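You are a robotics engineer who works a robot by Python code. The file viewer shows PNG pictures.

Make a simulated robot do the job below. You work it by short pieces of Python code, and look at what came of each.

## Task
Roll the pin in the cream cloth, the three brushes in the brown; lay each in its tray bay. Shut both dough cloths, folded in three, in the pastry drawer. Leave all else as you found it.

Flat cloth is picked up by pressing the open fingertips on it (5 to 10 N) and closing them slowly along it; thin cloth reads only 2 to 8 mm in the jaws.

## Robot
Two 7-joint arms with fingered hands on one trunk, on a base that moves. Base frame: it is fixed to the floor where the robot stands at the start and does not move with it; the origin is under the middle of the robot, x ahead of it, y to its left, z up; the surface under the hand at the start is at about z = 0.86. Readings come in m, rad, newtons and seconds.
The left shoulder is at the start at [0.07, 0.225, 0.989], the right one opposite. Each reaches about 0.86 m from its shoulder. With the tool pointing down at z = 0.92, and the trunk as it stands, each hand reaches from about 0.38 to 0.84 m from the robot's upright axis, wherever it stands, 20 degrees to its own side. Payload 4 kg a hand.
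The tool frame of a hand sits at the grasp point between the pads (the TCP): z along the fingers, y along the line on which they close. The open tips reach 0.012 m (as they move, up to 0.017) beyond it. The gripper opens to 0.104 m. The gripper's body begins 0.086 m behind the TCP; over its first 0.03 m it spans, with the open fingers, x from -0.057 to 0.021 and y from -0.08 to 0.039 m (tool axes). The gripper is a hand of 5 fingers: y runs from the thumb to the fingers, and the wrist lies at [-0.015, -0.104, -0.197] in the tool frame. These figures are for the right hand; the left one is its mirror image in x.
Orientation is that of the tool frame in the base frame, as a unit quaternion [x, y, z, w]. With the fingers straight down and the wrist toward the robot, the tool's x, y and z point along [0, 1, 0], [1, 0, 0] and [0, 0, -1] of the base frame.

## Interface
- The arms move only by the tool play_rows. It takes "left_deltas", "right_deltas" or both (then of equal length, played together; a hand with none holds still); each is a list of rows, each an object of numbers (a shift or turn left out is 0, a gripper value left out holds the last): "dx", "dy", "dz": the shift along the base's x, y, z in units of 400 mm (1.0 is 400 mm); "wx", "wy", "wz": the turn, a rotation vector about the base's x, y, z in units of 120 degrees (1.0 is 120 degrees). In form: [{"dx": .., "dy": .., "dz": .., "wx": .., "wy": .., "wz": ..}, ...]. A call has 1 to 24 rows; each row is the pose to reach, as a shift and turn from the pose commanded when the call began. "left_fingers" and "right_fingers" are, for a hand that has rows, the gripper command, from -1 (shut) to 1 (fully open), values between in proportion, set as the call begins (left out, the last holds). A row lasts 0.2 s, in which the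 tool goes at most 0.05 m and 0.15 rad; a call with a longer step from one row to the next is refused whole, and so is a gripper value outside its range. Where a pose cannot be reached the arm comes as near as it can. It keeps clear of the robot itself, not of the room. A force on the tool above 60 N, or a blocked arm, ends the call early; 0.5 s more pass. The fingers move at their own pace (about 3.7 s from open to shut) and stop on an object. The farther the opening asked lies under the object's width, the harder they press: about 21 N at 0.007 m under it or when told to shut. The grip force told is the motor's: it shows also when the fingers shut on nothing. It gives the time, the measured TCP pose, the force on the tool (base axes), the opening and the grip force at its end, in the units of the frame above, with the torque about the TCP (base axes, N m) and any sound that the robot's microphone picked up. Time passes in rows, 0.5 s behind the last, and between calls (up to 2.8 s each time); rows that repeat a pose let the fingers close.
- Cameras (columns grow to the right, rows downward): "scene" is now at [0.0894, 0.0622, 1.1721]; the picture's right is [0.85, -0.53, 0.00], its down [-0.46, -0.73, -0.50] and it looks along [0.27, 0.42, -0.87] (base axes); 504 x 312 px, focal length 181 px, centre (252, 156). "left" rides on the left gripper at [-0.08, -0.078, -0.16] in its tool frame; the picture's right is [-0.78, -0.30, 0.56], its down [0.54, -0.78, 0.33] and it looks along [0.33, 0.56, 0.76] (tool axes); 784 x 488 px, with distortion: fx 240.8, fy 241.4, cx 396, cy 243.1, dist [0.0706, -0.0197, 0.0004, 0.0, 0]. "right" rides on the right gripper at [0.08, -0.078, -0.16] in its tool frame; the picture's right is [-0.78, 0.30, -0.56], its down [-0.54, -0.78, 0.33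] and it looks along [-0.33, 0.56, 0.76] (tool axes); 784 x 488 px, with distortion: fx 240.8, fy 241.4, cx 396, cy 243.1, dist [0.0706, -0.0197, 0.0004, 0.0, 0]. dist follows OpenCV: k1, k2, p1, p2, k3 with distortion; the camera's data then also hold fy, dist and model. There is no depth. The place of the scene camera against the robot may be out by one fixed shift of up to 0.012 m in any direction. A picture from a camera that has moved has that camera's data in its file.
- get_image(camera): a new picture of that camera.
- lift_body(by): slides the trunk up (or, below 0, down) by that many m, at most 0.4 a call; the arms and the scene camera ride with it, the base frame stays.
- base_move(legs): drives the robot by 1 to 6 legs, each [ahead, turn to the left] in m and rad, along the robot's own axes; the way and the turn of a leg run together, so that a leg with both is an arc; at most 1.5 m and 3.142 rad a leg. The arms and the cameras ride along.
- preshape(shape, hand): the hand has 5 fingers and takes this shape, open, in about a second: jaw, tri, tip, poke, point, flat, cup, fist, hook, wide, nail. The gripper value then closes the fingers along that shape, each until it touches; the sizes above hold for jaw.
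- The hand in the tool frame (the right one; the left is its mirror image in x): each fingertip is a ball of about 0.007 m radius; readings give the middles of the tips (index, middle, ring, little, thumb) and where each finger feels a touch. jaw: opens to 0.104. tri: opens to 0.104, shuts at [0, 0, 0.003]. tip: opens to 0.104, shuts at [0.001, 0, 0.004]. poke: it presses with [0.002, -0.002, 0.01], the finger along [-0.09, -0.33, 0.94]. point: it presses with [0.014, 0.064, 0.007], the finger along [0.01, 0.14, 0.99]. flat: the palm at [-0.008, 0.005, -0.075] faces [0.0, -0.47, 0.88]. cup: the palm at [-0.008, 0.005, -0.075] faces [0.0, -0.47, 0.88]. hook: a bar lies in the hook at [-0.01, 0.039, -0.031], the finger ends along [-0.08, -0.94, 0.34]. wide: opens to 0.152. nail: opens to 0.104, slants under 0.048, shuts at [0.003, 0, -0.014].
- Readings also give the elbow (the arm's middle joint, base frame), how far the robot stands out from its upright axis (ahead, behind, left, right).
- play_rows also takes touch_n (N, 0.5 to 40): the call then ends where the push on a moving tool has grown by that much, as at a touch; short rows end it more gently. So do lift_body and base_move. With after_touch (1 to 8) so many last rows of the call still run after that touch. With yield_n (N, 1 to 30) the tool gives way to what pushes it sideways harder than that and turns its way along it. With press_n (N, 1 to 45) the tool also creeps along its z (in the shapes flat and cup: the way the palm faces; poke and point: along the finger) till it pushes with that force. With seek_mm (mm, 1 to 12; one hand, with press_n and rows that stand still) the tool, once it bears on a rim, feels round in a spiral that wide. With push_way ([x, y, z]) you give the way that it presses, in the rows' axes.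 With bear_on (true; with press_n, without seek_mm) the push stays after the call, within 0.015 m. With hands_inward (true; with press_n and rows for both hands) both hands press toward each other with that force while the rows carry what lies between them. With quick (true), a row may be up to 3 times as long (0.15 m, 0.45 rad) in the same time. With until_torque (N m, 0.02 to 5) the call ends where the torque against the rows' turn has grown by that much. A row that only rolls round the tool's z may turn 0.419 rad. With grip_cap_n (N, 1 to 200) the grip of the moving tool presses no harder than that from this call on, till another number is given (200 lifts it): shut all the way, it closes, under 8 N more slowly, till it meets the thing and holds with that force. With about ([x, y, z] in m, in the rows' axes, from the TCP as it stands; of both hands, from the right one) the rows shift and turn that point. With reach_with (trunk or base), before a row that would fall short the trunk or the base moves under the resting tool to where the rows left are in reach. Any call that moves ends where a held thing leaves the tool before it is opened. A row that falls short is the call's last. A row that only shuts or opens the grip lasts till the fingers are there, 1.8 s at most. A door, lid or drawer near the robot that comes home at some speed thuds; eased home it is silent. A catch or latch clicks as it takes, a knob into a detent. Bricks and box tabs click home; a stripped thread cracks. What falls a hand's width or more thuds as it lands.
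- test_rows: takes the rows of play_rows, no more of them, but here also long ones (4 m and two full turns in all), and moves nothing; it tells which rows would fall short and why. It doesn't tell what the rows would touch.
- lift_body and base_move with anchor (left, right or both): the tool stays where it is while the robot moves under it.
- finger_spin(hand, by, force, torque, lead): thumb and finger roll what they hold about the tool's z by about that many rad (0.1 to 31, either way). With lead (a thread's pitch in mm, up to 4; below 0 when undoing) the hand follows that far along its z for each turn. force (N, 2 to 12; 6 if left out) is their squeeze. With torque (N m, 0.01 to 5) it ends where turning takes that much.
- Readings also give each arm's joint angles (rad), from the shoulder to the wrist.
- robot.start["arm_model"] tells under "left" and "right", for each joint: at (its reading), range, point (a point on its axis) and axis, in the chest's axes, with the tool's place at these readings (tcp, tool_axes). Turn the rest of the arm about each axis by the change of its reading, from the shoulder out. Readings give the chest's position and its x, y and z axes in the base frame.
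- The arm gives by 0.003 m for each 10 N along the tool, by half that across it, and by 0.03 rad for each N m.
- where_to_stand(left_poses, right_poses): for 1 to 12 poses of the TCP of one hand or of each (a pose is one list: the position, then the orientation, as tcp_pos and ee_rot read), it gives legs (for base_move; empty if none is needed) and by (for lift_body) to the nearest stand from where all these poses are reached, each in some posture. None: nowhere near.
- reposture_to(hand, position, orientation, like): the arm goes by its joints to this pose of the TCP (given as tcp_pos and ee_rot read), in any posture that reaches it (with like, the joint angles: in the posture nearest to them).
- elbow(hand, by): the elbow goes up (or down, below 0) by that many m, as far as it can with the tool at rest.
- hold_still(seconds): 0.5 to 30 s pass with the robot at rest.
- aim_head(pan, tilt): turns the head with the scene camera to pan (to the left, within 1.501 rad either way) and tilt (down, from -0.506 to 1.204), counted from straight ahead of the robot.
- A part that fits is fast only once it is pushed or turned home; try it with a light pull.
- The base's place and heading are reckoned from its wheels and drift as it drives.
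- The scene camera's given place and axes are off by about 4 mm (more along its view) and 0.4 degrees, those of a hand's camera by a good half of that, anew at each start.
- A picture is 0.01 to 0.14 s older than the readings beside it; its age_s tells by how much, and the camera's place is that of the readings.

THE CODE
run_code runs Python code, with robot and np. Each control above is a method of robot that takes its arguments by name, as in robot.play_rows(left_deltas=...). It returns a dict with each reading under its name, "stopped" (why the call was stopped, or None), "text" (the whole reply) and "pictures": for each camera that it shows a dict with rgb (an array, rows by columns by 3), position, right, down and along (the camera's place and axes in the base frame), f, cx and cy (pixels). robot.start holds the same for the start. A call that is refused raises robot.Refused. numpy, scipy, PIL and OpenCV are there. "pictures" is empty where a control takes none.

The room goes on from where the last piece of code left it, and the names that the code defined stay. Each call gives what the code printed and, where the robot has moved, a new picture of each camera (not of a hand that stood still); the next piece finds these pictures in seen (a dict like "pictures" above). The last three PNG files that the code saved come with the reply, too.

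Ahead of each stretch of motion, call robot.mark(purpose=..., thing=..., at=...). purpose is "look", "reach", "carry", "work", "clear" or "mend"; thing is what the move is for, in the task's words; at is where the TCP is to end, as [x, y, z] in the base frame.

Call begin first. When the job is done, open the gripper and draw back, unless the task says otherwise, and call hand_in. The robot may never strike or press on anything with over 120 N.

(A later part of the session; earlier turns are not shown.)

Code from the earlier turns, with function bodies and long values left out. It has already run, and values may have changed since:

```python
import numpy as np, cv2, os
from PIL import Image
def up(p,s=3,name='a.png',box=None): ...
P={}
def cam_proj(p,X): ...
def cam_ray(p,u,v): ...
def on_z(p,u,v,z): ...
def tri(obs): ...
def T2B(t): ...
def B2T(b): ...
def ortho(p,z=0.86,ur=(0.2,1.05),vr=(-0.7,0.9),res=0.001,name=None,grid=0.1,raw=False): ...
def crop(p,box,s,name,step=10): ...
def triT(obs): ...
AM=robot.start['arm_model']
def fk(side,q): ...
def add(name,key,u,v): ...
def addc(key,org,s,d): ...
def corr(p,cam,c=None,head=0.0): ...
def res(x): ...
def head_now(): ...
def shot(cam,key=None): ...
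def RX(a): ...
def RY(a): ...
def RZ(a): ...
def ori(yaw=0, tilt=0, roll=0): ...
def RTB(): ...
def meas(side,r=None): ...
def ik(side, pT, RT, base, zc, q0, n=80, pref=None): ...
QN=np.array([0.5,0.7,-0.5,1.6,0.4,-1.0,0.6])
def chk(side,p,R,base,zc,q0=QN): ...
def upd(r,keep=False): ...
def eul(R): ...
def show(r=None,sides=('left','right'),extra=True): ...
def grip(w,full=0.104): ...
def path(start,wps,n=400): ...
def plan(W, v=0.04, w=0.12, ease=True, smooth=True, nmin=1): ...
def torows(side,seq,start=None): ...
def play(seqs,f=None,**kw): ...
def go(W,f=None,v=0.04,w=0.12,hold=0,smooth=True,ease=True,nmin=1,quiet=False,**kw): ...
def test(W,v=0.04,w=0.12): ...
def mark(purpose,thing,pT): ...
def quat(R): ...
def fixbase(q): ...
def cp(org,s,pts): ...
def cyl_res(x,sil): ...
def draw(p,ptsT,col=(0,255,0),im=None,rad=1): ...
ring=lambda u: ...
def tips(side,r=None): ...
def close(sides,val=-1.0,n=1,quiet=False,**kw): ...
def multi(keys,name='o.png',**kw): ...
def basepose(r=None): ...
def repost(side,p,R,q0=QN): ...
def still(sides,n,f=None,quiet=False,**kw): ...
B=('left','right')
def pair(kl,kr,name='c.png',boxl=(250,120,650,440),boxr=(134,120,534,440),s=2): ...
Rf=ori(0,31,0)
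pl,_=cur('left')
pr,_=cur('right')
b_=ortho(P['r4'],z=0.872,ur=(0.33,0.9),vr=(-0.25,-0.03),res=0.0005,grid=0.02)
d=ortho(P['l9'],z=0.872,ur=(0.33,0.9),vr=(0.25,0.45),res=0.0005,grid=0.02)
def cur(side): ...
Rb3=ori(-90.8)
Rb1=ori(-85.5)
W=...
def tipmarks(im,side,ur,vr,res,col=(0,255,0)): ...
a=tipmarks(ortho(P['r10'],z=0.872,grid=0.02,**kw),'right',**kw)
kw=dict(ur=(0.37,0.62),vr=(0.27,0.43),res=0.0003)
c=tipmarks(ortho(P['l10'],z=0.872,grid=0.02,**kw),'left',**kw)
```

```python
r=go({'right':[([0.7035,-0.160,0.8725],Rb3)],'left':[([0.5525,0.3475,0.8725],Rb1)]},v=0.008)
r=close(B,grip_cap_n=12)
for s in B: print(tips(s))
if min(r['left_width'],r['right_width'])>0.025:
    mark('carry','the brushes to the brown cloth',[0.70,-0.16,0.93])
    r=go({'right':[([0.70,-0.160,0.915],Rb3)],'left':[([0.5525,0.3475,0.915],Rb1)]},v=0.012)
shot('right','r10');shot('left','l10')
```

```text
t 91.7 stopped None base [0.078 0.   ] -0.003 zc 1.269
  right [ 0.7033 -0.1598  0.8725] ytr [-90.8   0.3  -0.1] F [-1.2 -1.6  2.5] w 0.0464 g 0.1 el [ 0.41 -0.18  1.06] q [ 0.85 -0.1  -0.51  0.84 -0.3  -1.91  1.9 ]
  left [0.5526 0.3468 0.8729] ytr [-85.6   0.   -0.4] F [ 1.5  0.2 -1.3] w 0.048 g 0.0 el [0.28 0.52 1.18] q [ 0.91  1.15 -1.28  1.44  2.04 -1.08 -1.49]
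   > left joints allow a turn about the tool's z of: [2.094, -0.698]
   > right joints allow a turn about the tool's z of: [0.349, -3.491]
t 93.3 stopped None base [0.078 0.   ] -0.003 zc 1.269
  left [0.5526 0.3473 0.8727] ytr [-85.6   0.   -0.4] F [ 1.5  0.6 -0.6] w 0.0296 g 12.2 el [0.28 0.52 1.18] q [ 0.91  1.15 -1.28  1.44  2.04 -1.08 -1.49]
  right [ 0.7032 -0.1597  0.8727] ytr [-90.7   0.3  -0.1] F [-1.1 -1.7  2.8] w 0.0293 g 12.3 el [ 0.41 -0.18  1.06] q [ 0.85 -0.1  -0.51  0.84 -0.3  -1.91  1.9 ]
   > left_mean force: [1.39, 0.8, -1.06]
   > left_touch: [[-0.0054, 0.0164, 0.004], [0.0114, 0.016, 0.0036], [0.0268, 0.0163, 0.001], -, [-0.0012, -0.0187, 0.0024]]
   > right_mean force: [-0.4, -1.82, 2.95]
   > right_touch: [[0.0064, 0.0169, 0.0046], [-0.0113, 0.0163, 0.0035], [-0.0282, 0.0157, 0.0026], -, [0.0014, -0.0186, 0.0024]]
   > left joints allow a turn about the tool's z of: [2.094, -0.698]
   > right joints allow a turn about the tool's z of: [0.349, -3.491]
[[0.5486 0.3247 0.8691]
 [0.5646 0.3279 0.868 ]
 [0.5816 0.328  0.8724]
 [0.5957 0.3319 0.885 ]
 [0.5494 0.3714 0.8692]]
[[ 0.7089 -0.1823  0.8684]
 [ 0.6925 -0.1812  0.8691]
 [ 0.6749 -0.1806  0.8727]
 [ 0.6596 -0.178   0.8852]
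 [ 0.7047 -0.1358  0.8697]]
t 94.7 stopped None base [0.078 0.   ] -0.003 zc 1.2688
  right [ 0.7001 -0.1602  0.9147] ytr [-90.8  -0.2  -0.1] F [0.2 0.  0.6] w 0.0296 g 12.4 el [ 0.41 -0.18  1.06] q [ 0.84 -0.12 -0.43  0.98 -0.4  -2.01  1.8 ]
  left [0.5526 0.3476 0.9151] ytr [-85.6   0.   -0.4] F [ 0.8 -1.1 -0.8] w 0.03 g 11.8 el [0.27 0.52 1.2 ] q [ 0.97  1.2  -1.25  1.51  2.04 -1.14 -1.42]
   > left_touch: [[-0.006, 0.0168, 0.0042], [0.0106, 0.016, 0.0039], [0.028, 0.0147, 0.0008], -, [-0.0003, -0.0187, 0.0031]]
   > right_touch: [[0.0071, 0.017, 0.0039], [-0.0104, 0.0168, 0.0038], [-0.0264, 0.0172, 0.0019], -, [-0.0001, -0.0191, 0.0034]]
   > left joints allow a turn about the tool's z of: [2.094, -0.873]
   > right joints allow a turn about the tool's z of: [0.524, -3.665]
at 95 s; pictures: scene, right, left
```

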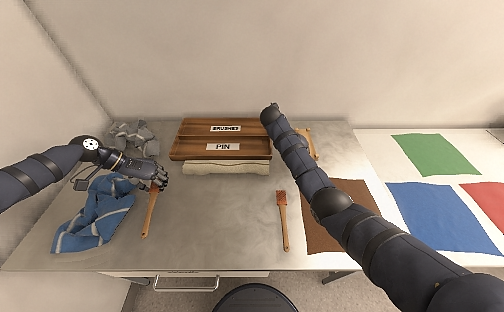

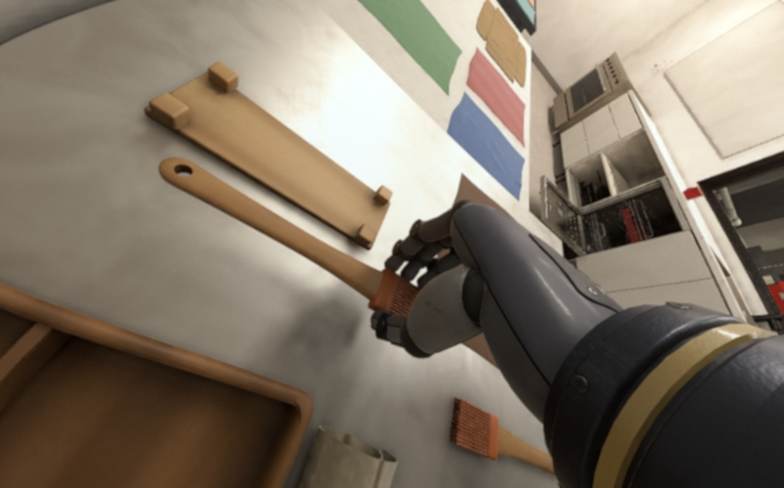

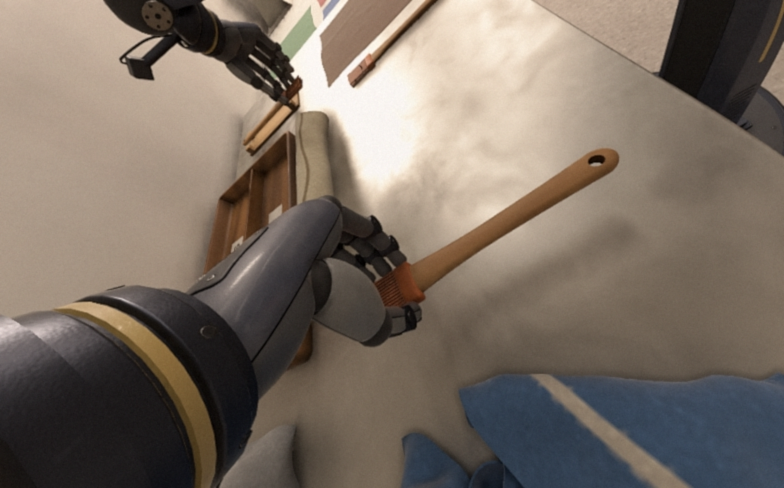

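```python
def chk2(side,p,R,base,zc,seeds=None):
    best=None
    for q0 in seeds or [QN,np.array([0.9,0.6,-0.8,1.2,1.4,-1.1,-1.2]),np.array([0.8,0.1,-1.0,1.4,0,-1.5,1.2])]:
        q,ep,er,el=ik(side,p,R,base,zc,q0)
        rg=np.array(AM[side]['range']); m=np.minimum(q-rg[:,0],rg[:,1]-q).min()
        sc=(ep+0.3*er>0.002,-m)
        if best is None or sc<best[0]: best=(sc,q,ep,er,el,m)
    return best
poses=[('left',[0.50,-0.242,0.885],ori(0)),('right',[0.5,-0.355,0.873],ori(0)),('right',[0.519,-0.10,0.873],ori(90)),
 ('left',[0.37,-0.20,0.872],ori(-90)),('right',[0.365,-0.395,0.872],ori(90)),('left',[0.55,-0.20,0.92],ori(-90)),('right',[0.55,-0.395,0.92],ori(90)),
 ('left',[0.58,-0.20,0.835],ori(0,31)),('right',[0.58,-0.40,0.835],ori(0,31))]
for base in [(0.078,0,-0.3),(0.078,0,-0.5),(0.03,0,-0.3),(0.03,0,-0.5),(0.0,0,-0.3)]:
    print(base)
    for s,p,R in poses:
        sc,q,ep,er,el,m=chk2(s,p,R,base,1.268); print('  ',s,p,eul(R).round(0),q.round(2),'ep %.3f er %.2f m %.2f'%(ep,er,m),el.round(2))
```

```text
(0.078, 0, -0.3)
   left [0.5, -0.242, 0.885] [ 0. -0.  0.] [ 0.57 -0.16 -1.09  1.5  -0.2  -1.78  1.32] ep 0.000 er 0.00 m 0.23 [0.37 0.07 1.  ]
   right [0.5, -0.355, 0.873] [ 0. -0.  0.] [ 0.53  0.9  -0.9   1.93  0.59 -1.    0.63] ep 0.000 er 0.00 m 0.58 [ 0.12 -0.51  1.09]
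   right [0.519, -0.1, 0.873] [90. -0.  0.] [ 0.9   0.34 -1.23  1.49  1.45 -1.18 -0.94] ep 0.000 er 0.00 m 0.74 [ 0.29 -0.4   1.08]
   left [0.37, -0.2, 0.872] [-90.  -0.   0.] [ 0.63  0.29 -1.29  1.95  0.6  -1.17  0.16] ep 0.000 er 0.00 m 0.56 [0.42 0.21 1.01]
   right [0.365, -0.395, 0.872] [90. -0.  0.] [ 0.57  1.13 -0.92  1.72  1.82 -1.27 -1.54] ep 0.000 er 0.00 m 0.73 [ 0.08 -0.54  1.14]
   left [0.55, -0.2, 0.92] [-90.  -0.   0.] [ 0.96  0.34 -1.2   1.57  1.13 -1.05 -0.21] ep 0.000 er 0.00 m 0.74 [0.49 0.21 1.09]
   right [0.55, -0.395, 0.92] [90. -0.  0.] [ 1.02  0.63 -0.98  1.05  1.72 -1.56 -1.59] ep 0.000 er 0.00 m 0.45 [ 0.26 -0.48  1.13]
   left [0.58, -0.2, 0.835] [ 0. 31.  0.] [ 0.31 -0.1  -1.    1.35 -0.96 -1.33  1.44] ep 0.000 er 0.00 m 0.30 [0.3  0.11 0.96]
   right [0.58, -0.4, 0.835] [ 0. 31.  0.] [ 0.3   0.77 -0.76  1.58 -0.19 -0.27  1.05] ep 0.000 er 0.00 m 0.93 [ 0.1  -0.47  1.04]
(0.078, 0, -0.5)
   left [0.5, -0.242, 0.885] [ 0. -0.  0.] [ 0.36 -0.12 -0.79  1.68 -0.46 -1.8   1.14] ep 0.000 er 0.00 m 0.21 [0.33 0.05 0.97]
   right [0.5, -0.355, 0.873] [ 0. -0.  0.] [ 0.69  0.64 -1.02  1.77  0.62 -1.05  0.48] ep 0.000 er 0.00 m 0.75 [ 0.11 -0.48  1.06]
   right [0.519, -0.1, 0.873] [90. -0.  0.] [ 0.95  0.07 -1.28  1.26  1.47 -1.23 -1.07] ep 0.000 er 0.00 m 0.47 [ 0.27 -0.37  1.08]
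   left [0.37, -0.2, 0.872] [-90.  -0.   0.] [ 0.53  0.46 -1.19  2.1   0.52 -1.19  0.27] ep 0.000 er 0.00 m 0.42 [0.45 0.2  1.01]
   right [0.365, -0.395, 0.872] [90. -0.  0.] [ 0.81  0.84 -1.08  1.56  1.74 -1.4  -1.54] ep 0.000 er 0.00 m 0.60 [ 0.07 -0.52  1.11]
   left [0.55, -0.2, 0.92] [-90.  -0.   0.] [ 0.82  0.59 -1.05  1.77  1.06 -1.08 -0.12] ep 0.000 er 0.00 m 0.75 [0.52 0.21 1.08]
   right [0.55, -0.395, 0.92] [90. -0.  0.] [ 1.15  0.25 -1.01  0.69  1.62 -1.63 -1.74] ep 0.000 er 0.00 m 0.38 [ 0.26 -0.43  1.15]
   left [0.58, -0.2, 0.835] [ 0. 31.  0.] [ 0.21  0.01 -0.83  1.51 -1.   -1.38  1.41] ep 0.000 er 0.00 m 0.42 [0.31 0.12 0.95]
   right [0.58, -0.4, 0.835] [ 0. 31.  0.] [ 0.56  0.58 -1.01  1.42  0.01 -0.24  0.83] ep 0.000 er 0.00 m 0.98 [ 0.09 -0.45  1.03]
(0.03, 0, -0.3)
   left [0.5, -0.242, 0.885] [ 0. -0.  0.] [ 0.71 -0.12 -1.11  1.4  -0.05 -1.7   1.35] ep 0.000 er 0.00 m 0.29 [0.36 0.08 1.03]
   right [0.5, -0.355, 0.873] [ 0. -0.  0.] [ 0.63  0.79 -0.92  1.77  0.63 -1.01  0.55] ep 0.000 er 0.00 m 0.74 [ 0.11 -0.49  1.08]
   right [0.519, -0.1, 0.873] [90. -0.  0.] [ 0.94  0.22 -1.18  1.25  1.48 -1.22 -1.07] ep 0.000 er 0.00 m 0.63 [ 0.27 -0.37  1.08]
   left [0.37, -0.2, 0.872] [-90.  -0.   0.] [ 0.7   0.31 -1.25  1.86  0.73 -1.11  0.06] ep 0.000 er 0.00 m 0.66 [0.39 0.21 1.03]
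   right [0.365, -0.395, 0.872] [90. -0.  0.] [ 0.68  1.   -0.94  1.57  1.78 -1.35 -1.54] ep 0.000 er 0.00 m 0.66 [ 0.08 -0.53  1.13]
   left [0.55, -0.2, 0.92] [-90.  -0.   0.] [ 0.99  0.3  -1.15  1.39  1.22 -1.06 -0.38] ep 0.000 er 0.00 m 0.71 [0.45 0.19 1.1 ]
   right [0.55, -0.395, 0.92] [90. -0.  0.] [ 1.12  0.43 -0.93  0.7   1.62 -1.62 -1.72] ep 0.000 er 0.00 m 0.39 [ 0.26 -0.44  1.14]
   left [0.58, -0.2, 0.835] [ 0. 31.  0.] [ 0.42 -0.09 -0.99  1.24 -0.87 -1.27  1.46] ep 0.000 er 0.00 m 0.31 [0.29 0.11 0.97]
   right [0.58, -0.4, 0.835] [ 0. 31.  0.] [ 0.45  0.69 -0.84  1.42 -0.08 -0.25  0.96] ep 0.000 er 0.00 m 1.09 [ 0.09 -0.46  1.04]
(0.03, 0, -0.5)
   left [0.5, -0.242, 0.885] [ 0. -0.  0.] [ 0.48 -0.04 -0.79  1.6  -0.31 -1.76  1.18] ep 0.000 er 0.00 m 0.25 [0.33 0.06 0.98]
   right [0.5, -0.355, 0.873] [ 0. -0.  0.] [ 0.78  0.52 -1.05  1.59  0.65 -1.03  0.43] ep 0.000 er 0.00 m 0.92 [ 0.1  -0.46  1.07]
   right [0.519, -0.1, 0.873] [90. -0.  0.] [ 0.99 -0.08 -1.22  0.96  1.49 -1.27 -1.23] ep 0.000 er 0.00 m 0.32 [ 0.25 -0.33  1.1 ]
   left [0.37, -0.2, 0.872] [-90.  -0.   0.] [ 0.59  0.51 -1.14  2.01  0.65 -1.12  0.17] ep 0.000 er 0.00 m 0.50 [0.42 0.21 1.03]
   right [0.365, -0.395, 0.872] [90. -0.  0.] [ 0.88  0.7  -1.09  1.38  1.72 -1.45 -1.56] ep 0.000 er 0.00 m 0.56 [ 0.07 -0.51  1.11]
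   left [0.55, -0.2, 0.92] [-90.  -0.   0.] [ 0.86  0.57 -1.01  1.61  1.16 -1.07 -0.27] ep 0.000 er 0.00 m 0.91 [0.47 0.2  1.09]
   right [0.55, -0.395, 0.92] [90. -0.  0.] [ 1.32 -0.04 -0.94  0.06  1.49 -1.63 -2.02] ep 0.015 er 0.01 m 0.03 [ 0.28 -0.36  1.2 ]
   left [0.58, -0.2, 0.835] [ 0. 31.  0.] [ 0.31  0.05 -0.81  1.44 -0.91 -1.33  1.43] ep 0.000 er 0.00 m 0.45 [0.3  0.11 0.96]
   right [0.58, -0.4, 0.835] [ 0. 31.  0.] [ 0.68  0.47 -1.07  1.22  0.09 -0.19  0.79] ep 0.000 er 0.00 m 0.87 [ 0.09 -0.44  1.04]
(0.0, 0, -0.3)
   left [0.5, -0.242, 0.885] [ 0. -0.  0.] [ 0.78 -0.1  -1.12  1.32  0.02 -1.64  1.36] ep 0.000 er 0.00 m 0.30 [0.34 0.08 1.04]
   right [0.5, -0.355, 0.873] [ 0. -0.  0.] [ 0.69  0.72 -0.94  1.66  0.65 -1.01  0.51] ep 0.000 er 0.00 m 0.85 [ 0.11 -0.48  1.08]
   right [0.519, -0.1, 0.873] [90. -0.  0.] [ 0.98  0.14 -1.15  1.08  1.49 -1.25 -1.16] ep 0.000 er 0.00 m 0.54 [ 0.26 -0.34  1.09]
   left [0.37, -0.2, 0.872] [-90.  -0.   0.] [ 0.78  0.34 -1.29  1.79  0.83 -1.04  0.03] ep 0.000 er 0.00 m 0.73 [0.38 0.21 1.05]
   right [0.365, -0.395, 0.872] [90. -0.  0.] [ 0.75  0.91 -0.96  1.46  1.76 -1.39 -1.55] ep 0.000 er 0.00 m 0.62 [ 0.07 -0.52  1.12]
   left [0.55, -0.2, 0.92] [-90.  -0.   0.] [ 1.01  0.27 -1.11  1.26  1.26 -1.07 -0.5 ] ep 0.000 er 0.00 m 0.67 [0.42 0.18 1.1 ]
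   right [0.55, -0.395, 0.92] [90. -0.  0.] [ 1.28  0.18 -0.78  0.13  1.4  -1.64 -1.99] ep 0.000 er 0.00 m 0.10 [ 0.29 -0.37  1.19]
   left [0.58, -0.2, 0.835] [ 0. 31.  0.] [ 0.49 -0.08 -0.99  1.16 -0.82 -1.23  1.49] ep 0.000 er 0.00 m 0.32 [0.28 0.1  0.98]
   right [0.58, -0.4, 0.835] [ 0. 31.  0.] [ 0.54  0.63 -0.88  1.3  -0.02 -0.22  0.91] ep 0.000 er 0.00 m 1.03 [ 0.09 -0.45  1.04]
at 95 s; pictures: none, as the robot has not moved
```

```python
mark('carry','the brushes to the brown cloth',[0.484,-0.355,0.94])
W={'right':[([0.68,-0.17,0.94],ori(-80)),([0.585,-0.195,0.94],ori(19.3))],'left':[([0.545,0.33,0.945],ori(-75)),([0.47,0.17,0.95],ori(10))]}
test(W)
r=go(W,v=0.035,w=0.125)
upd(robot.base_move(legs=[[0.0,-0.35]]))
upd(robot.aim_head(pan=-0.15,tilt=0.95)); show()
shot('right','r11');shot('left','l11');shot('scene','s11')
multi(['s11','r11'],ur=(0.28,0.78),vr=(-0.55,0.05),res=0.0006,grid=0.05,z=0.861)
```

```text
TEST 18 every row is in reach
left fingertips at the last pose, as now bent (base frame): [[0.411, 0.318, 0.945], [0.403, 0.333, 0.946], [0.394, 0.348, 0.95], [0.385, 0.358, 0.963], [0.368, 0.3, 0.947]]
right fingertips at the last pose, as now bent (base frame): [[0.63, 0.024, 0.936], [0.641, 0.01, 0.936], [0.651, -0.003, 0.939], [0.658, -0.017, 0.952], [0.598, -0.01, 0.937]]
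t 98.6 stopped None base [0.078 0.   ] -0.003 zc 1.2685
  right [ 0.5851 -0.1949  0.94  ] ytr [19.1  0.3  0.2] F [ 0.1 -1.2 -1. ] w 0.0293 g 12.0 el [ 0.25 -0.39  1.  ] q [ 0.3   0.53 -0.34  2.06  0.54 -1.44  0.23]
  left [0.4697 0.1696 0.9502] ytr [10.3 -0.3  0.2] F [ 0.9  1.5 -0.7] w 0.0296 g 11.9 el [0.32 0.47 1.12] q [ 0.81  0.9  -1.31  2.46  0.36 -1.72  1.55]
   > left_touch: [[-0.0055, 0.0165, 0.0047], [0.0099, 0.016, 0.0044], [0.0261, 0.016, 0.0007], -, [0.0, -0.0201, 0.0028]]
   > right_touch: [[0.0073, 0.0165, 0.0041], [-0.0113, 0.0167, 0.0041], [-0.0264, 0.0166, 0.0022], -, [0.0002, -0.019, 0.002]]
   > left joints allow a turn about the tool's z of: [4.712, -0.349]
   > right joints allow a turn about the tool's z of: [1.396, -3.491]
t 101.3 stopped None base [ 0.079 -0.001] -0.342 zc 1.2685
  left [0.5044 0.03   0.9501] ytr [-9.3 -0.3  0.4] F [ 0.7 -0.8 -0.8] w 0.0296 g 12.2 el [0.46 0.36 1.12] q [ 0.81  0.9  -1.31  2.46  0.36 -1.72  1.55]
  right [ 0.4914 -0.352   0.9405] ytr [-0.5  0.3  0.2] F [-2.1  0.9 -0.3] w 0.0293 g 12.0 el [ 0.11 -0.42  1.  ] q [ 0.3   0.53 -0.34  2.06  0.54 -1.45  0.23]
   > left_touch: [[-0.0067, 0.017, 0.0044], [0.0102, 0.0172, 0.0042], [0.0274, 0.0161, 0.0008], -, [-0.0001, -0.02, 0.0028]]
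   > right_touch: [[0.0058, 0.0177, 0.0045], [-0.0115, 0.0178, 0.0028], [-0.0275, 0.0155, 0.0025], -, [0.0008, -0.0193, 0.003]]
at 101 s; pictures: scene, right, left, o.png
```

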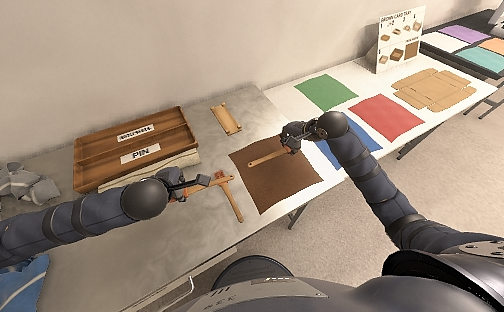

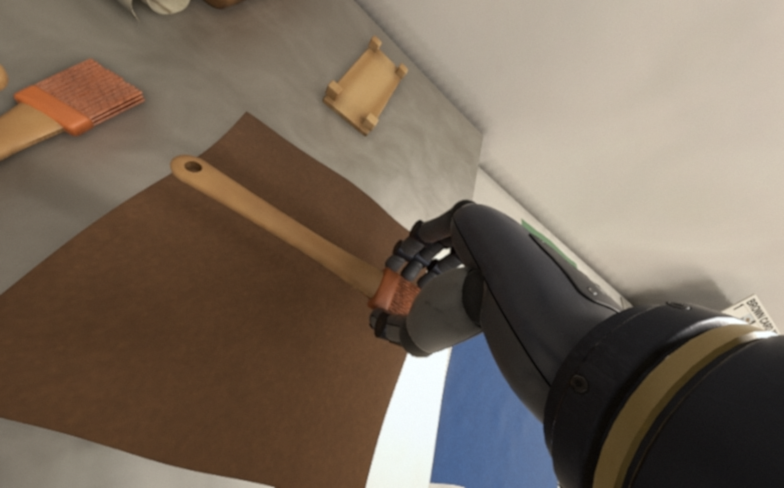

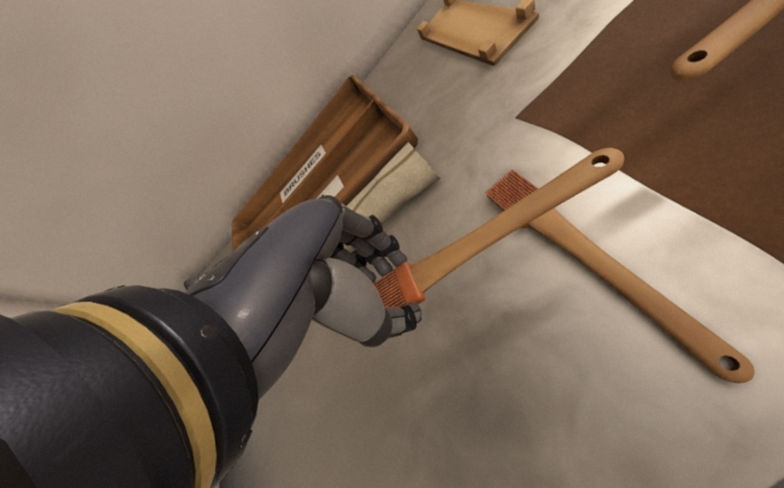

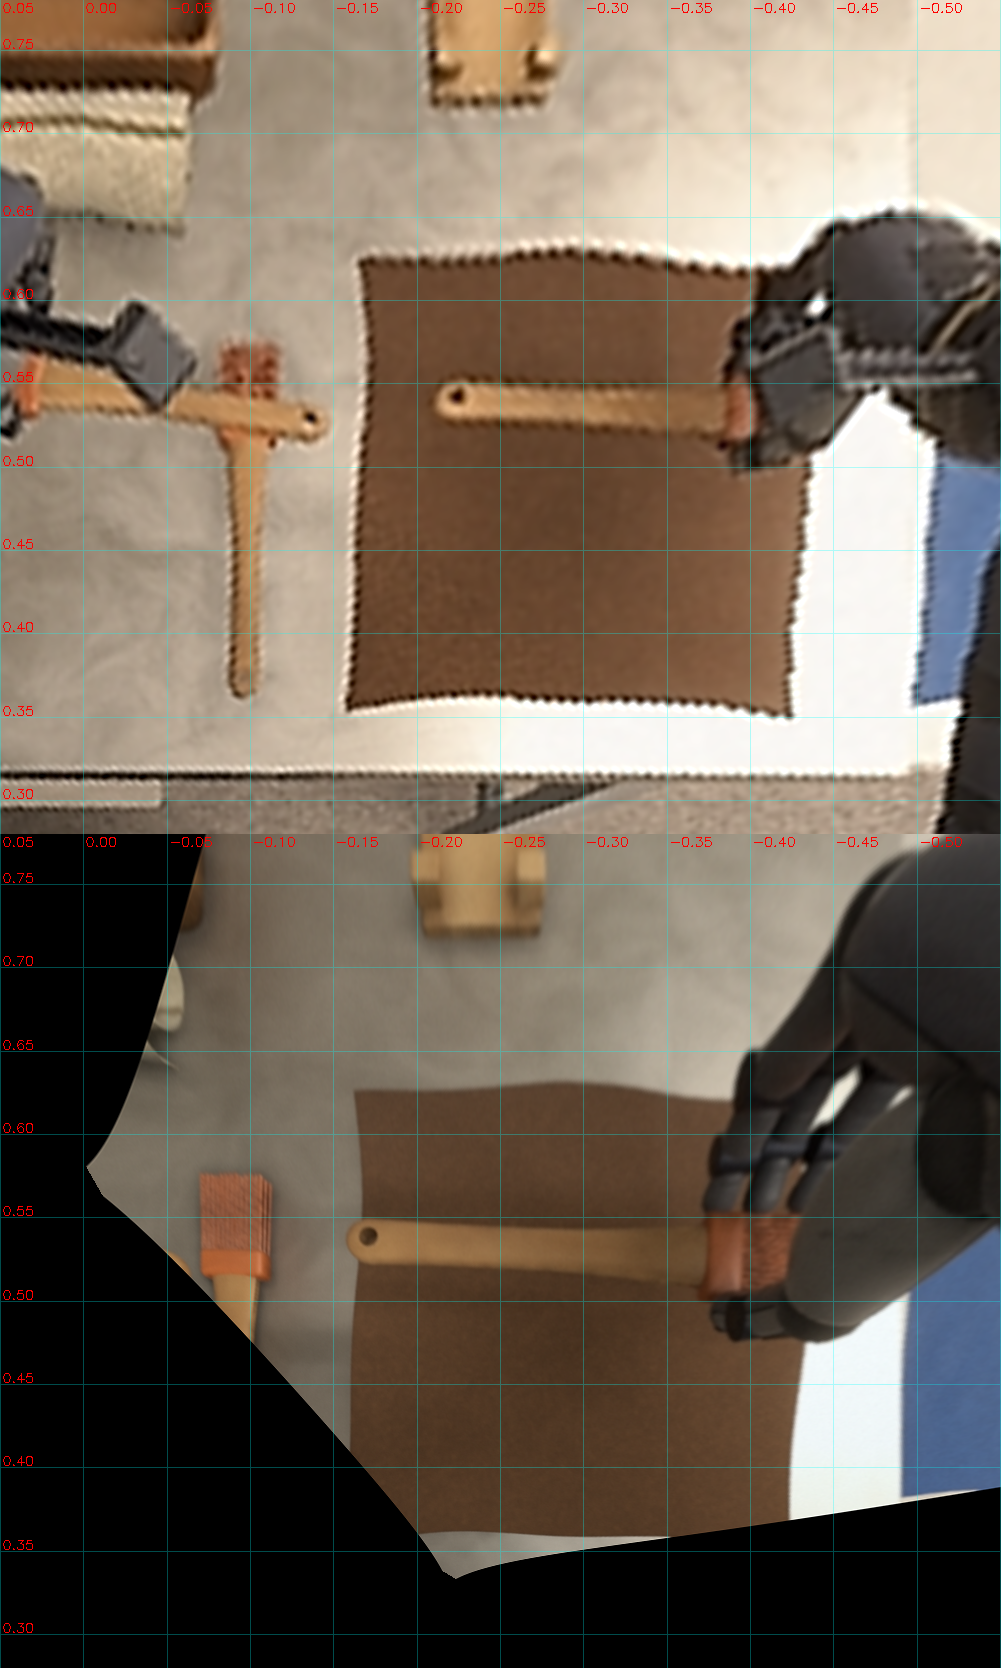

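```python
def totool(side,X):
    p,R=meas(side); return (R.T@(np.asarray(X)-p)).round(4)
def proj1(p,XT): return cam_proj(p,T2B(np.array(XT,float)))
hs=proj1(P['s11'],[0.541,-0.224,0.861]); print(hs)
X,e=triT([(P['r11'],193,166.5),(P['l11'],697.5,56.5),(P['s11'],*hs)]); print(X,e,totool('right',X))
hs=proj1(P['s11'],[0.529,-0.136,0.861])
X,e=triT([(P['l11'],600.5,160),(P['s11'],*hs)]); print(X,e,totool('left',X))
X,e=triT([(P['l11'],730,363),(P['s11'],*proj1(P['s11'],[0.371,-0.096,0.861]))]); print('h2',X,e, B2T(on_z(P['l11'],730,363,0.8685)))
a=ortho(P['l11'],z=0.872,ur=(0.33,0.6),vr=(-0.16,-0.04),res=0.0003,grid=0.02)
c=ortho(P['r11'],z=0.872,ur=(0.33,0.6),vr=(-0.16,-0.04),res=0.0003,grid=0.02)
Image.fromarray(np.hstack([a,c])).save('o.png')
crop(P['r11'],(0,0,260,180),5,'c1.png',20);
```

```text
[250.662  164.4894]
[ 0.5017 -0.2015  0.9326] [1.6 2.8 0.5] [0.1506 0.0089 0.0085]
[ 0.4864 -0.1244  0.9398] [0.3 0.1] [-0.1553  0.0071  0.0093]
h2 [ 0.3714 -0.0964  0.8601] [0.6 0.1] [ 0.3729 -0.0949  0.8685]
at 101 s; pictures: o.png, c1.png
```

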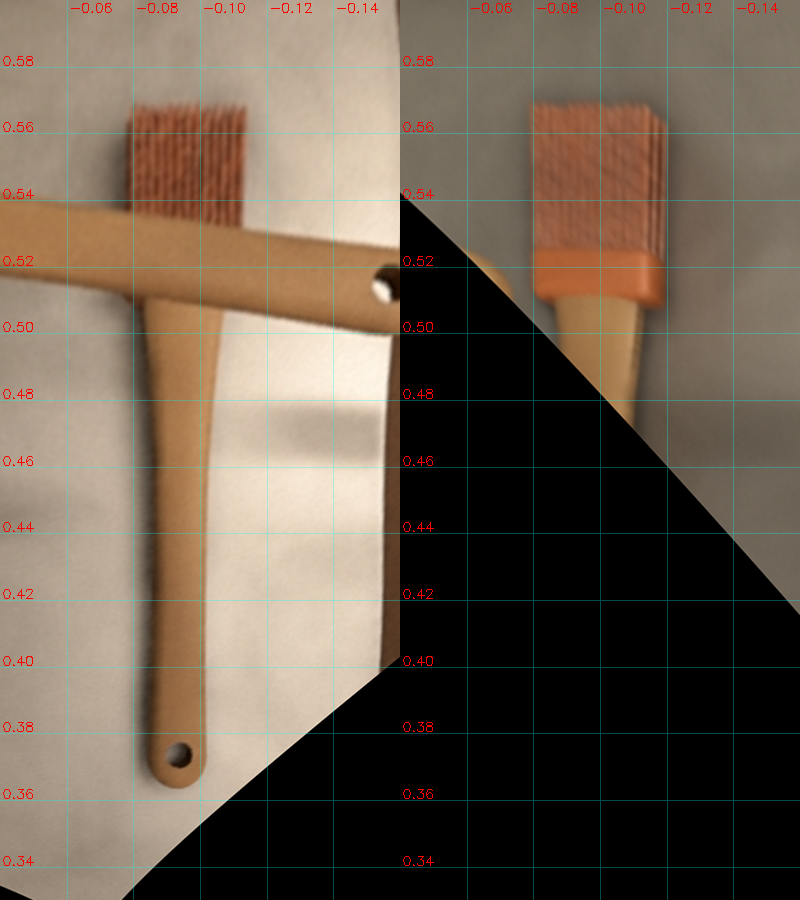

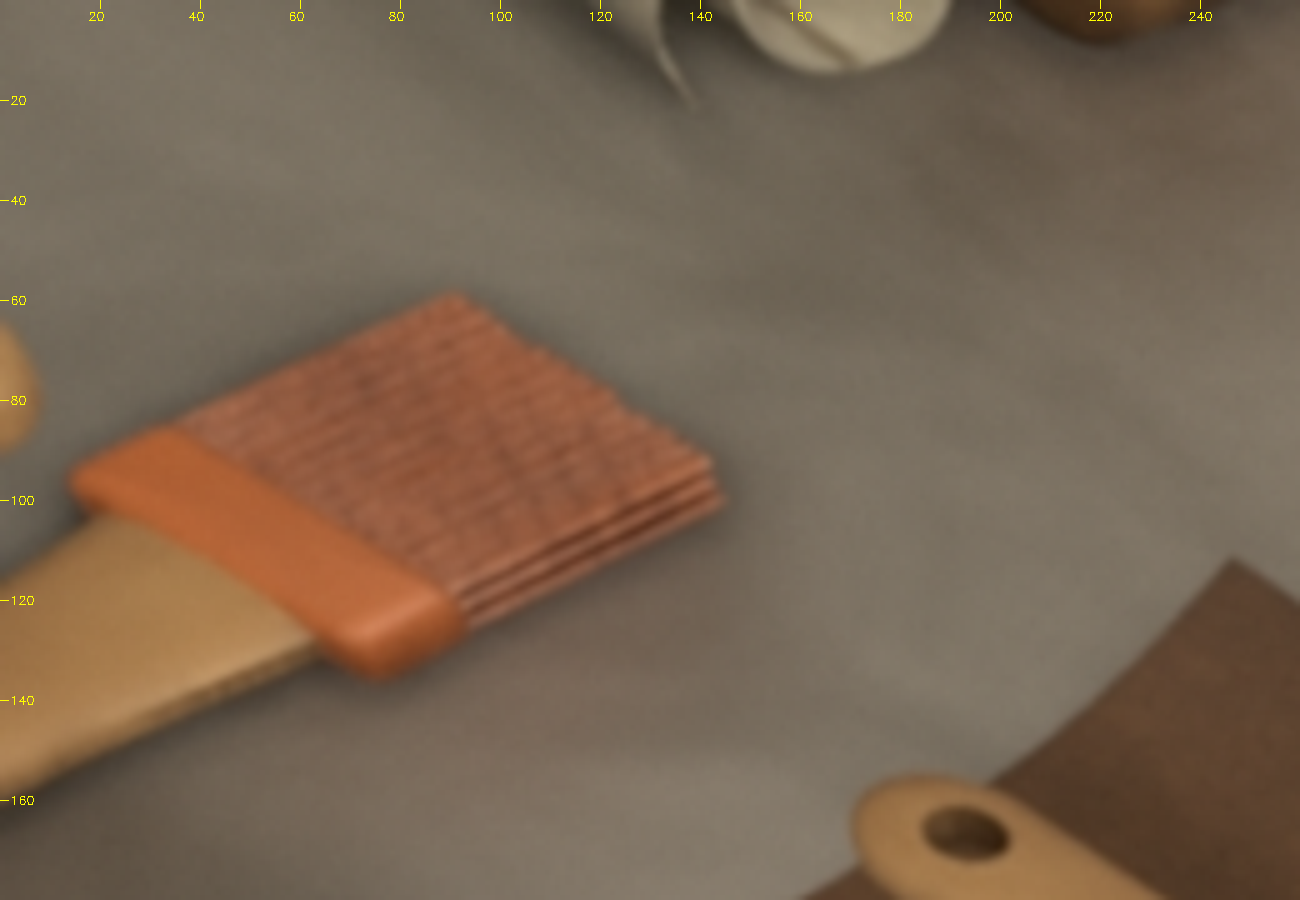

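```python
US=0.473; VS=-0.297
RL=ori(-3.3); RR_=ori(2.8)
mark('carry','the first brush onto the brown cloth',[US,VS+0.0575,0.874])
W={'left':[([0.49,-0.08,0.94],ori(-6)),([US,VS+0.0575-0.0,0.895],RL)],'right':[([0.485,-0.46,0.955],RR_),([US,-0.57,0.955],RR_)]}
test(W)
r=go(W,v=0.035)
r=go({'left':[([US,VS+0.0575,0.8742],RL)]},v=0.007)
```

```text
TEST 8 every row is in reach
left fingertips at the last pose, as now bent (base frame): [[0.547, -0.074, 0.891], [0.542, -0.057, 0.891], [0.538, -0.042, 0.895], [0.531, -0.028, 0.908], [0.501, -0.08, 0.892]]
right fingertips at the last pose, as now bent (base frame): [[0.65, -0.372, 0.951], [0.656, -0.388, 0.952], [0.661, -0.403, 0.955], [0.665, -0.419, 0.967], [0.609, -0.394, 0.952]]
t 103.6 stopped None base [ 0.079 -0.001] -0.342 zc 1.2687
  left [ 0.4731 -0.2396  0.895 ] ytr [-3.6  0.2 -0. ] F [ 1.5 -1.4 -1.4] w 0.0296 g 11.9 el [0.45 0.08 1.06] q [ 0.86 -0.02 -1.43  1.64  0.21 -1.85  1.68]
  right [ 0.4731 -0.5701  0.9558] ytr [ 2.6  0.1 -0.2] F [ 0.5 -1.6 -0.4] w 0.0289 g 12.0 el [ 0.09 -0.49  1.06] q [ 0.38  0.81 -0.07  1.59  1.03 -1.29 -0.32]
   > left_touch: [[-0.0062, 0.0174, 0.0038], [0.0094, 0.0159, 0.004], [0.0265, 0.0162, 0.0012], -, [-0.0002, -0.0205, 0.0034]]
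   > right_touch: [[0.0059, 0.0169, 0.0041], [-0.0109, 0.0174, 0.003], [-0.0264, 0.017, 0.0022], -, [0.0003, -0.0189, 0.0029]]
   > left joints allow a turn about the tool's z of: [3.665, -1.222]
   > right joints allow a turn about the tool's z of: [2.618, -2.443]
t 105.3 stopped None base [ 0.079 -0.001] -0.342 zc 1.2686
  left [ 0.4729 -0.2389  0.8737] ytr [-3.1  0.2 -0. ] F [-0.5 -1.7 -0.9] w 0.0296 g 11.8 el [0.44 0.08 1.05] q [ 0.83 -0.01 -1.45  1.6   0.18 -1.81  1.69]
   > left_touch: [[-0.0061, 0.0169, 0.0038], [0.0118, 0.0157, 0.0038], [0.0264, 0.015, 0.0015], -, [-0.0008, -0.0191, 0.003]]
   > right_touch: [[0.0059, 0.0166, 0.004], [-0.0105, 0.0166, 0.0025], [-0.0267, 0.0166, 0.002], -, [0.0002, -0.0194, 0.0034]]
   > left joints allow a turn about the tool's z of: [3.665, -1.047]
at 105 s; pictures: scene, right, left
```

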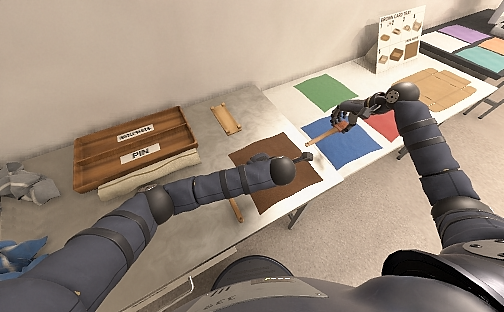

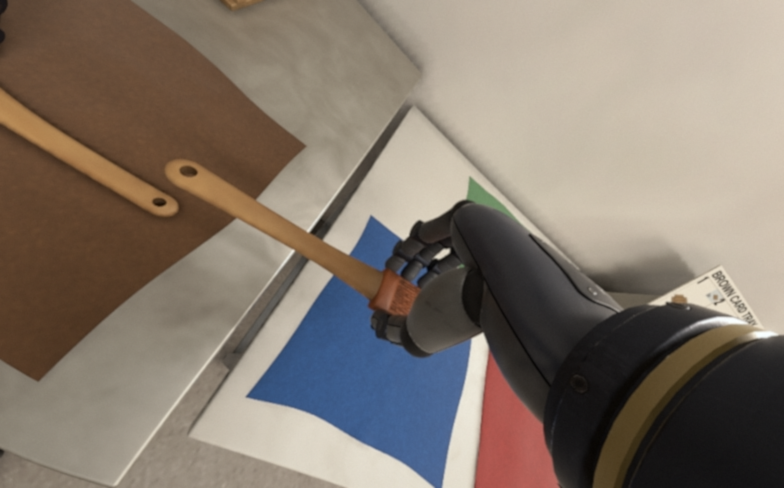

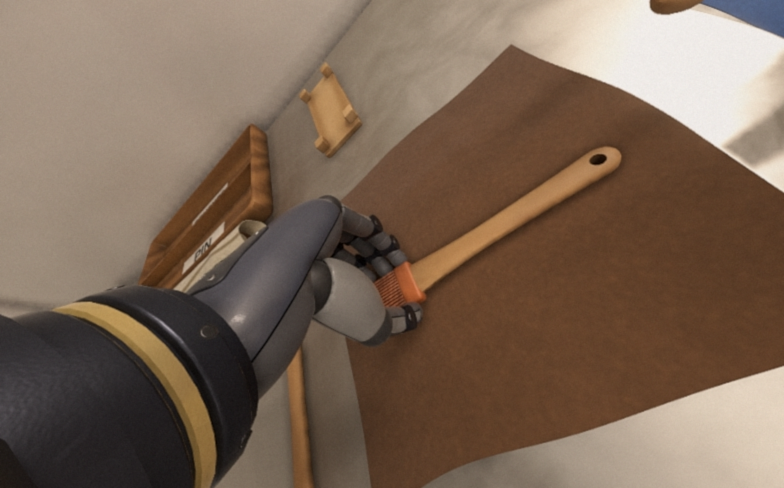

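```python
mark('clear','the first brush',[US,VS+0.0575,0.91])
r=close(('left',),grip(0.048),quiet=True)
Rb2=ori(-91.2)
mark('carry','the second brush onto the first',[US,VS-0.0565,0.90])
W={'left':[([US,VS+0.06,0.915],RL),([0.505,-0.14,0.925],ori(-55)),([0.5245,-0.097,0.90],Rb2)],
   'right':[([US,-0.56,0.955],RR_),([US,-0.43,0.935],RR_),([US,VS-0.0565,0.903],RR_)]}
test(W)
r=go(W,v=0.03,w=0.125)
shot('right','r12');shot('left','l12');shot('scene','s12')
kw=dict(ur=(0.41,0.6),vr=(-0.45,-0.05),res=0.0003)
Image.fromarray(np.vstack([tipmarks(ortho(P['l12'],z=0.87,grid=0.02,**kw),'left',**kw),ortho(P['r12'],z=0.87,grid=0.02,**kw)])).save('o.png')
```

```text
TEST 15 every row is in reach
left fingertips at the last pose, as now bent (base frame): [[0.531, 0.047, 0.896], [0.547, 0.052, 0.896], [0.564, 0.057, 0.9], [0.578, 0.059, 0.912], [0.517, 0.109, 0.897]]
right fingertips at the last pose, as now bent (base frame): [[0.58, -0.167, 0.899], [0.586, -0.183, 0.9], [0.591, -0.198, 0.903], [0.595, -0.214, 0.915], [0.539, -0.19, 0.9]]
t 110.1 stopped None base [ 0.079 -0.001] -0.342 zc 1.2688
  left [ 0.5243 -0.0972  0.9003] ytr [-91.   -0.   -0.1] F [ 2.2 -0.7  0.3] w 0.0476 g 0.0 el [0.51 0.31 1.17] q [ 1.16  0.76 -1.61  1.9   1.23 -0.72 -0.08]
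  right [ 0.4732 -0.3528  0.9029] ytr [ 3.  -0.1  0.3] F [-0.5 -0.2  1.1] w 0.0296 g 11.8 el [ 0.08 -0.42  1.  ] q [ 0.19  0.56 -0.32  2.04  0.56 -1.33  0.14]
   > right_touch: [[0.0055, 0.0163, 0.004], [-0.0092, 0.0175, 0.003], [-0.0276, 0.0164, 0.0022], -, [-0.0002, -0.0191, 0.0034]]
   > left joints allow a turn about the tool's z of: [3.142, -2.793]
   > right joints allow a turn about the tool's z of: [1.571, -3.491]
at 110 s; pictures: scene, right, left, o.png
```

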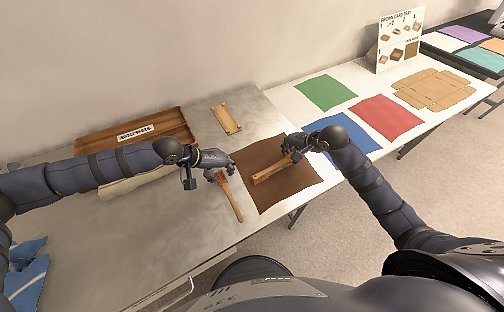

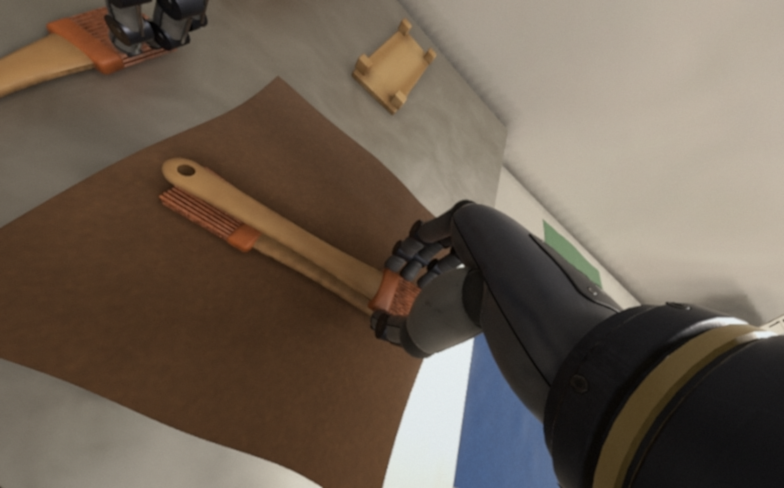

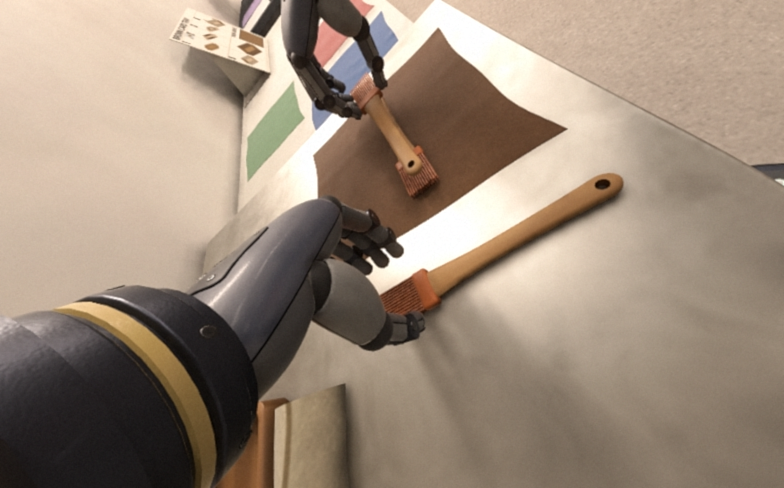

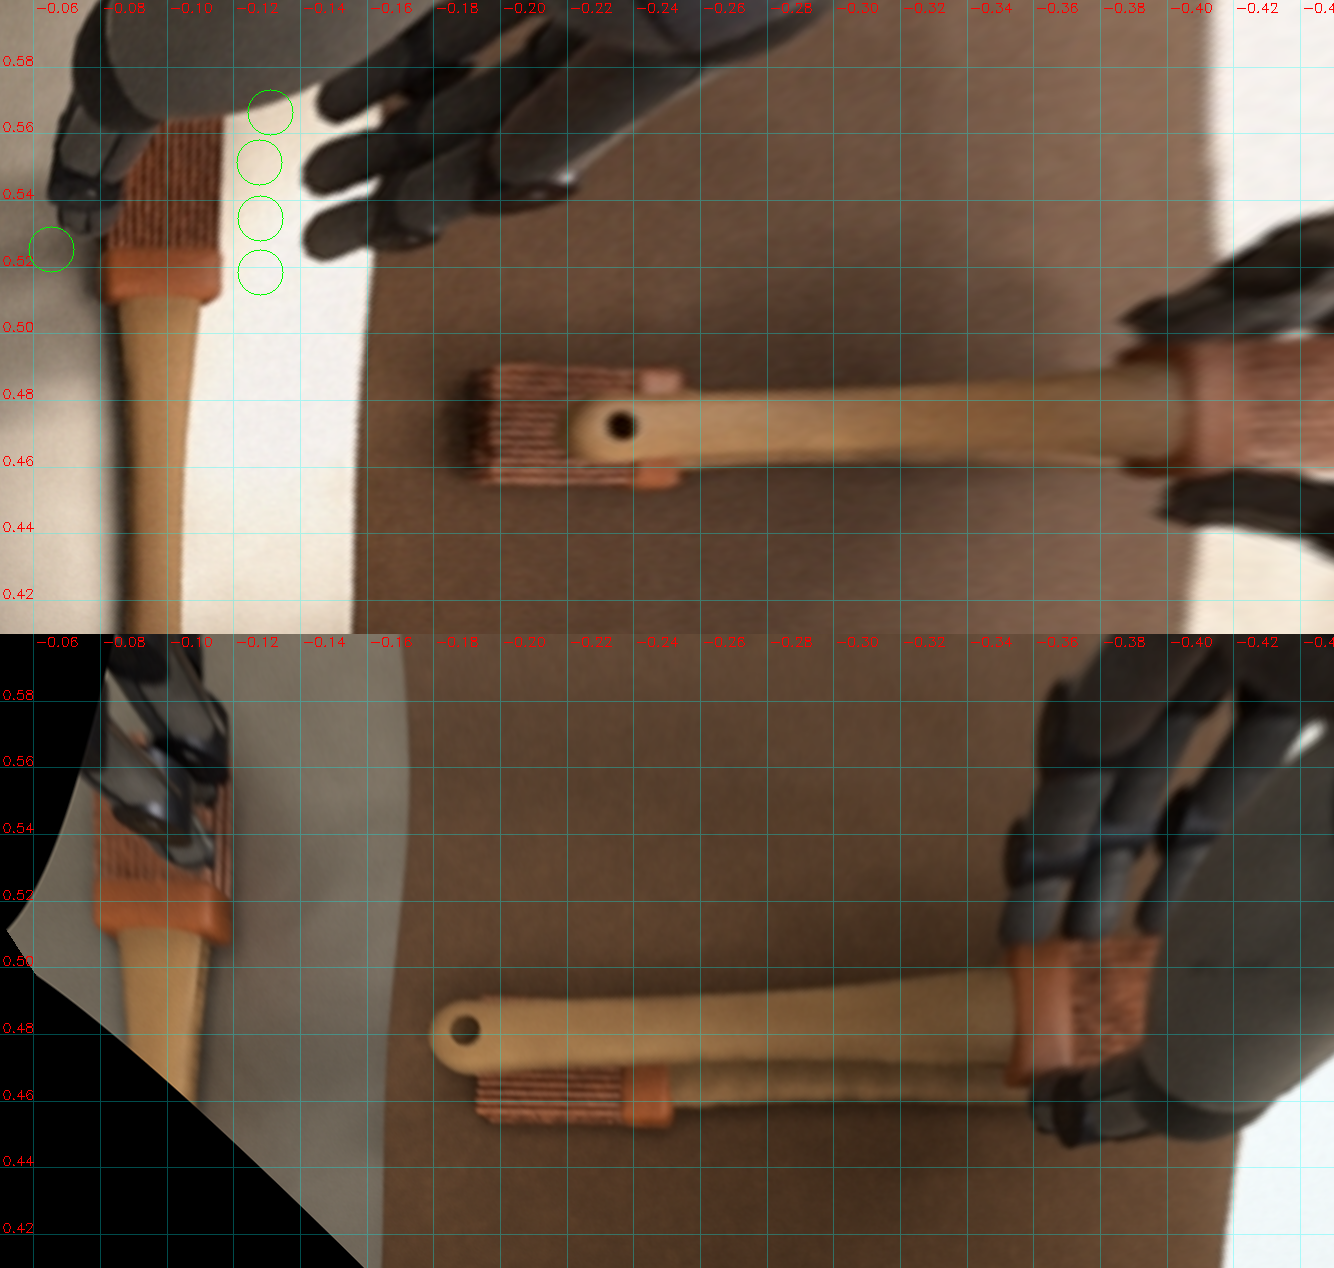

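```python
r=go({'left':[([0.5225,-0.098,0.8725],Rb2)],'right':[([US-0.001,VS-0.0565,0.8815],RR_)]},v=0.007)
r=play({s:[cur(s)] for s in B},{'left':-1,'right':grip(0.05)}); show()
mark('carry','the last brush onto the other two',[US,VS+0.0575,0.91])
W={'left':[([0.5225,-0.098,0.915],Rb2)],'right':[([US-0.001,VS-0.058,0.925],RR_)]}
r=go(W,v=0.014)
shot('right','r12');shot('left','l12')
kw=dict(ur=(0.41,0.6),vr=(-0.45,-0.05),res=0.0003)
Image.fromarray(np.vstack([ortho(P['l12'],z=0.877,grid=0.02,**kw),ortho(P['r12'],z=0.877,grid=0.02,**kw)])).save('o.png')
```

```text
t 111.6 stopped None base [ 0.079 -0.001] -0.342 zc 1.2688
  left [ 0.5227 -0.0974  0.8722] ytr [-91.4  -0.   -0.1] F [ 2.7 -1.   2.1] w 0.0476 g 0.0 el [0.51 0.3  1.15] q [ 1.11  0.74 -1.63  1.85  1.2  -0.68 -0.1 ]
  right [ 0.4715 -0.3535  0.8821] ytr [ 3.   0.  -0.3] F [0.1 0.2 1.8] w 0.03 g 11.9 el [ 0.07 -0.42  0.99] q [ 0.16  0.56 -0.33  2.01  0.53 -1.27  0.13]
   > left_touch: [-, -, -, -, [-0.0041, -0.0356, 0.0117]]
   > right_touch: [[0.0065, 0.0163, 0.0043], [-0.0096, 0.0163, 0.003], [-0.028, 0.0159, 0.002], -, [-0.0003, -0.0191, 0.0031]]
   > left joints allow a turn about the tool's z of: [2.967, -1.92]
   > right joints allow a turn about the tool's z of: [1.745, -3.491]
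t 113.0 stopped None base [ 0.079 -0.001] -0.342 zc 1.2687
  left [ 0.5224 -0.0973  0.8721] ytr [-91.4  -0.   -0.2] F [ 2.4 -1.3  2.4] w 0.0308 g 12.1 el [0.51 0.3  1.15] q [ 1.11  0.74 -1.63  1.85  1.2  -0.68 -0.1 ]
  right [ 0.4717 -0.3536  0.882 ] ytr [ 3.   0.  -0.3] F [-0.1  0.3  1.9] w 0.0495 g 0.1 el [ 0.07 -0.42  0.99] q [ 0.16  0.56 -0.33  2.01  0.53 -1.27  0.13]
   > left_mean force: [2.81, -0.14, 2.24]
   > left_touch: [[-0.0059, 0.0175, 0.0038], [0.0108, 0.0176, 0.0034], [0.0279, 0.0152, 0.001], -, [-0.0009, -0.0188, 0.0044]]
   > right_mean force: [-0.1, 0.26, 1.91]
   > left joints allow a turn about the tool's z of: [2.967, -1.92]
   > right joints allow a turn about the tool's z of: [1.745, -3.491]
t 114.4 stopped None base [ 0.079 -0.001] -0.342 zc 1.2687
  left [ 0.5226 -0.0977  0.915 ] ytr [-91.4  -0.   -0.2] F [-0.1  0.3 -0.8] w 0.0296 g 12.1 el [0.51 0.31 1.17] q [ 1.18  0.76 -1.59  1.93  1.24 -0.76 -0.07]
  right [ 0.4725 -0.355   0.9245] ytr [2.4 0.3 0.1] F [-0.9 -0.3  0.5] w 0.0495 g 0.1 el [ 0.09 -0.43  1.  ] q [ 0.22  0.57 -0.3   2.08  0.58 -1.39  0.17]
   > left_touch: [[-0.0054, 0.0184, 0.0043], [0.0105, 0.0172, 0.0041], [0.0278, 0.0162, 0.0009], -, [-0.0006, -0.0187, 0.0028]]
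   > left joints allow a turn about the tool's z of: [3.142, -2.618]
   > right joints allow a turn about the tool's z of: [1.571, -3.491]
at 114 s; pictures: scene, right, left, o.png
```

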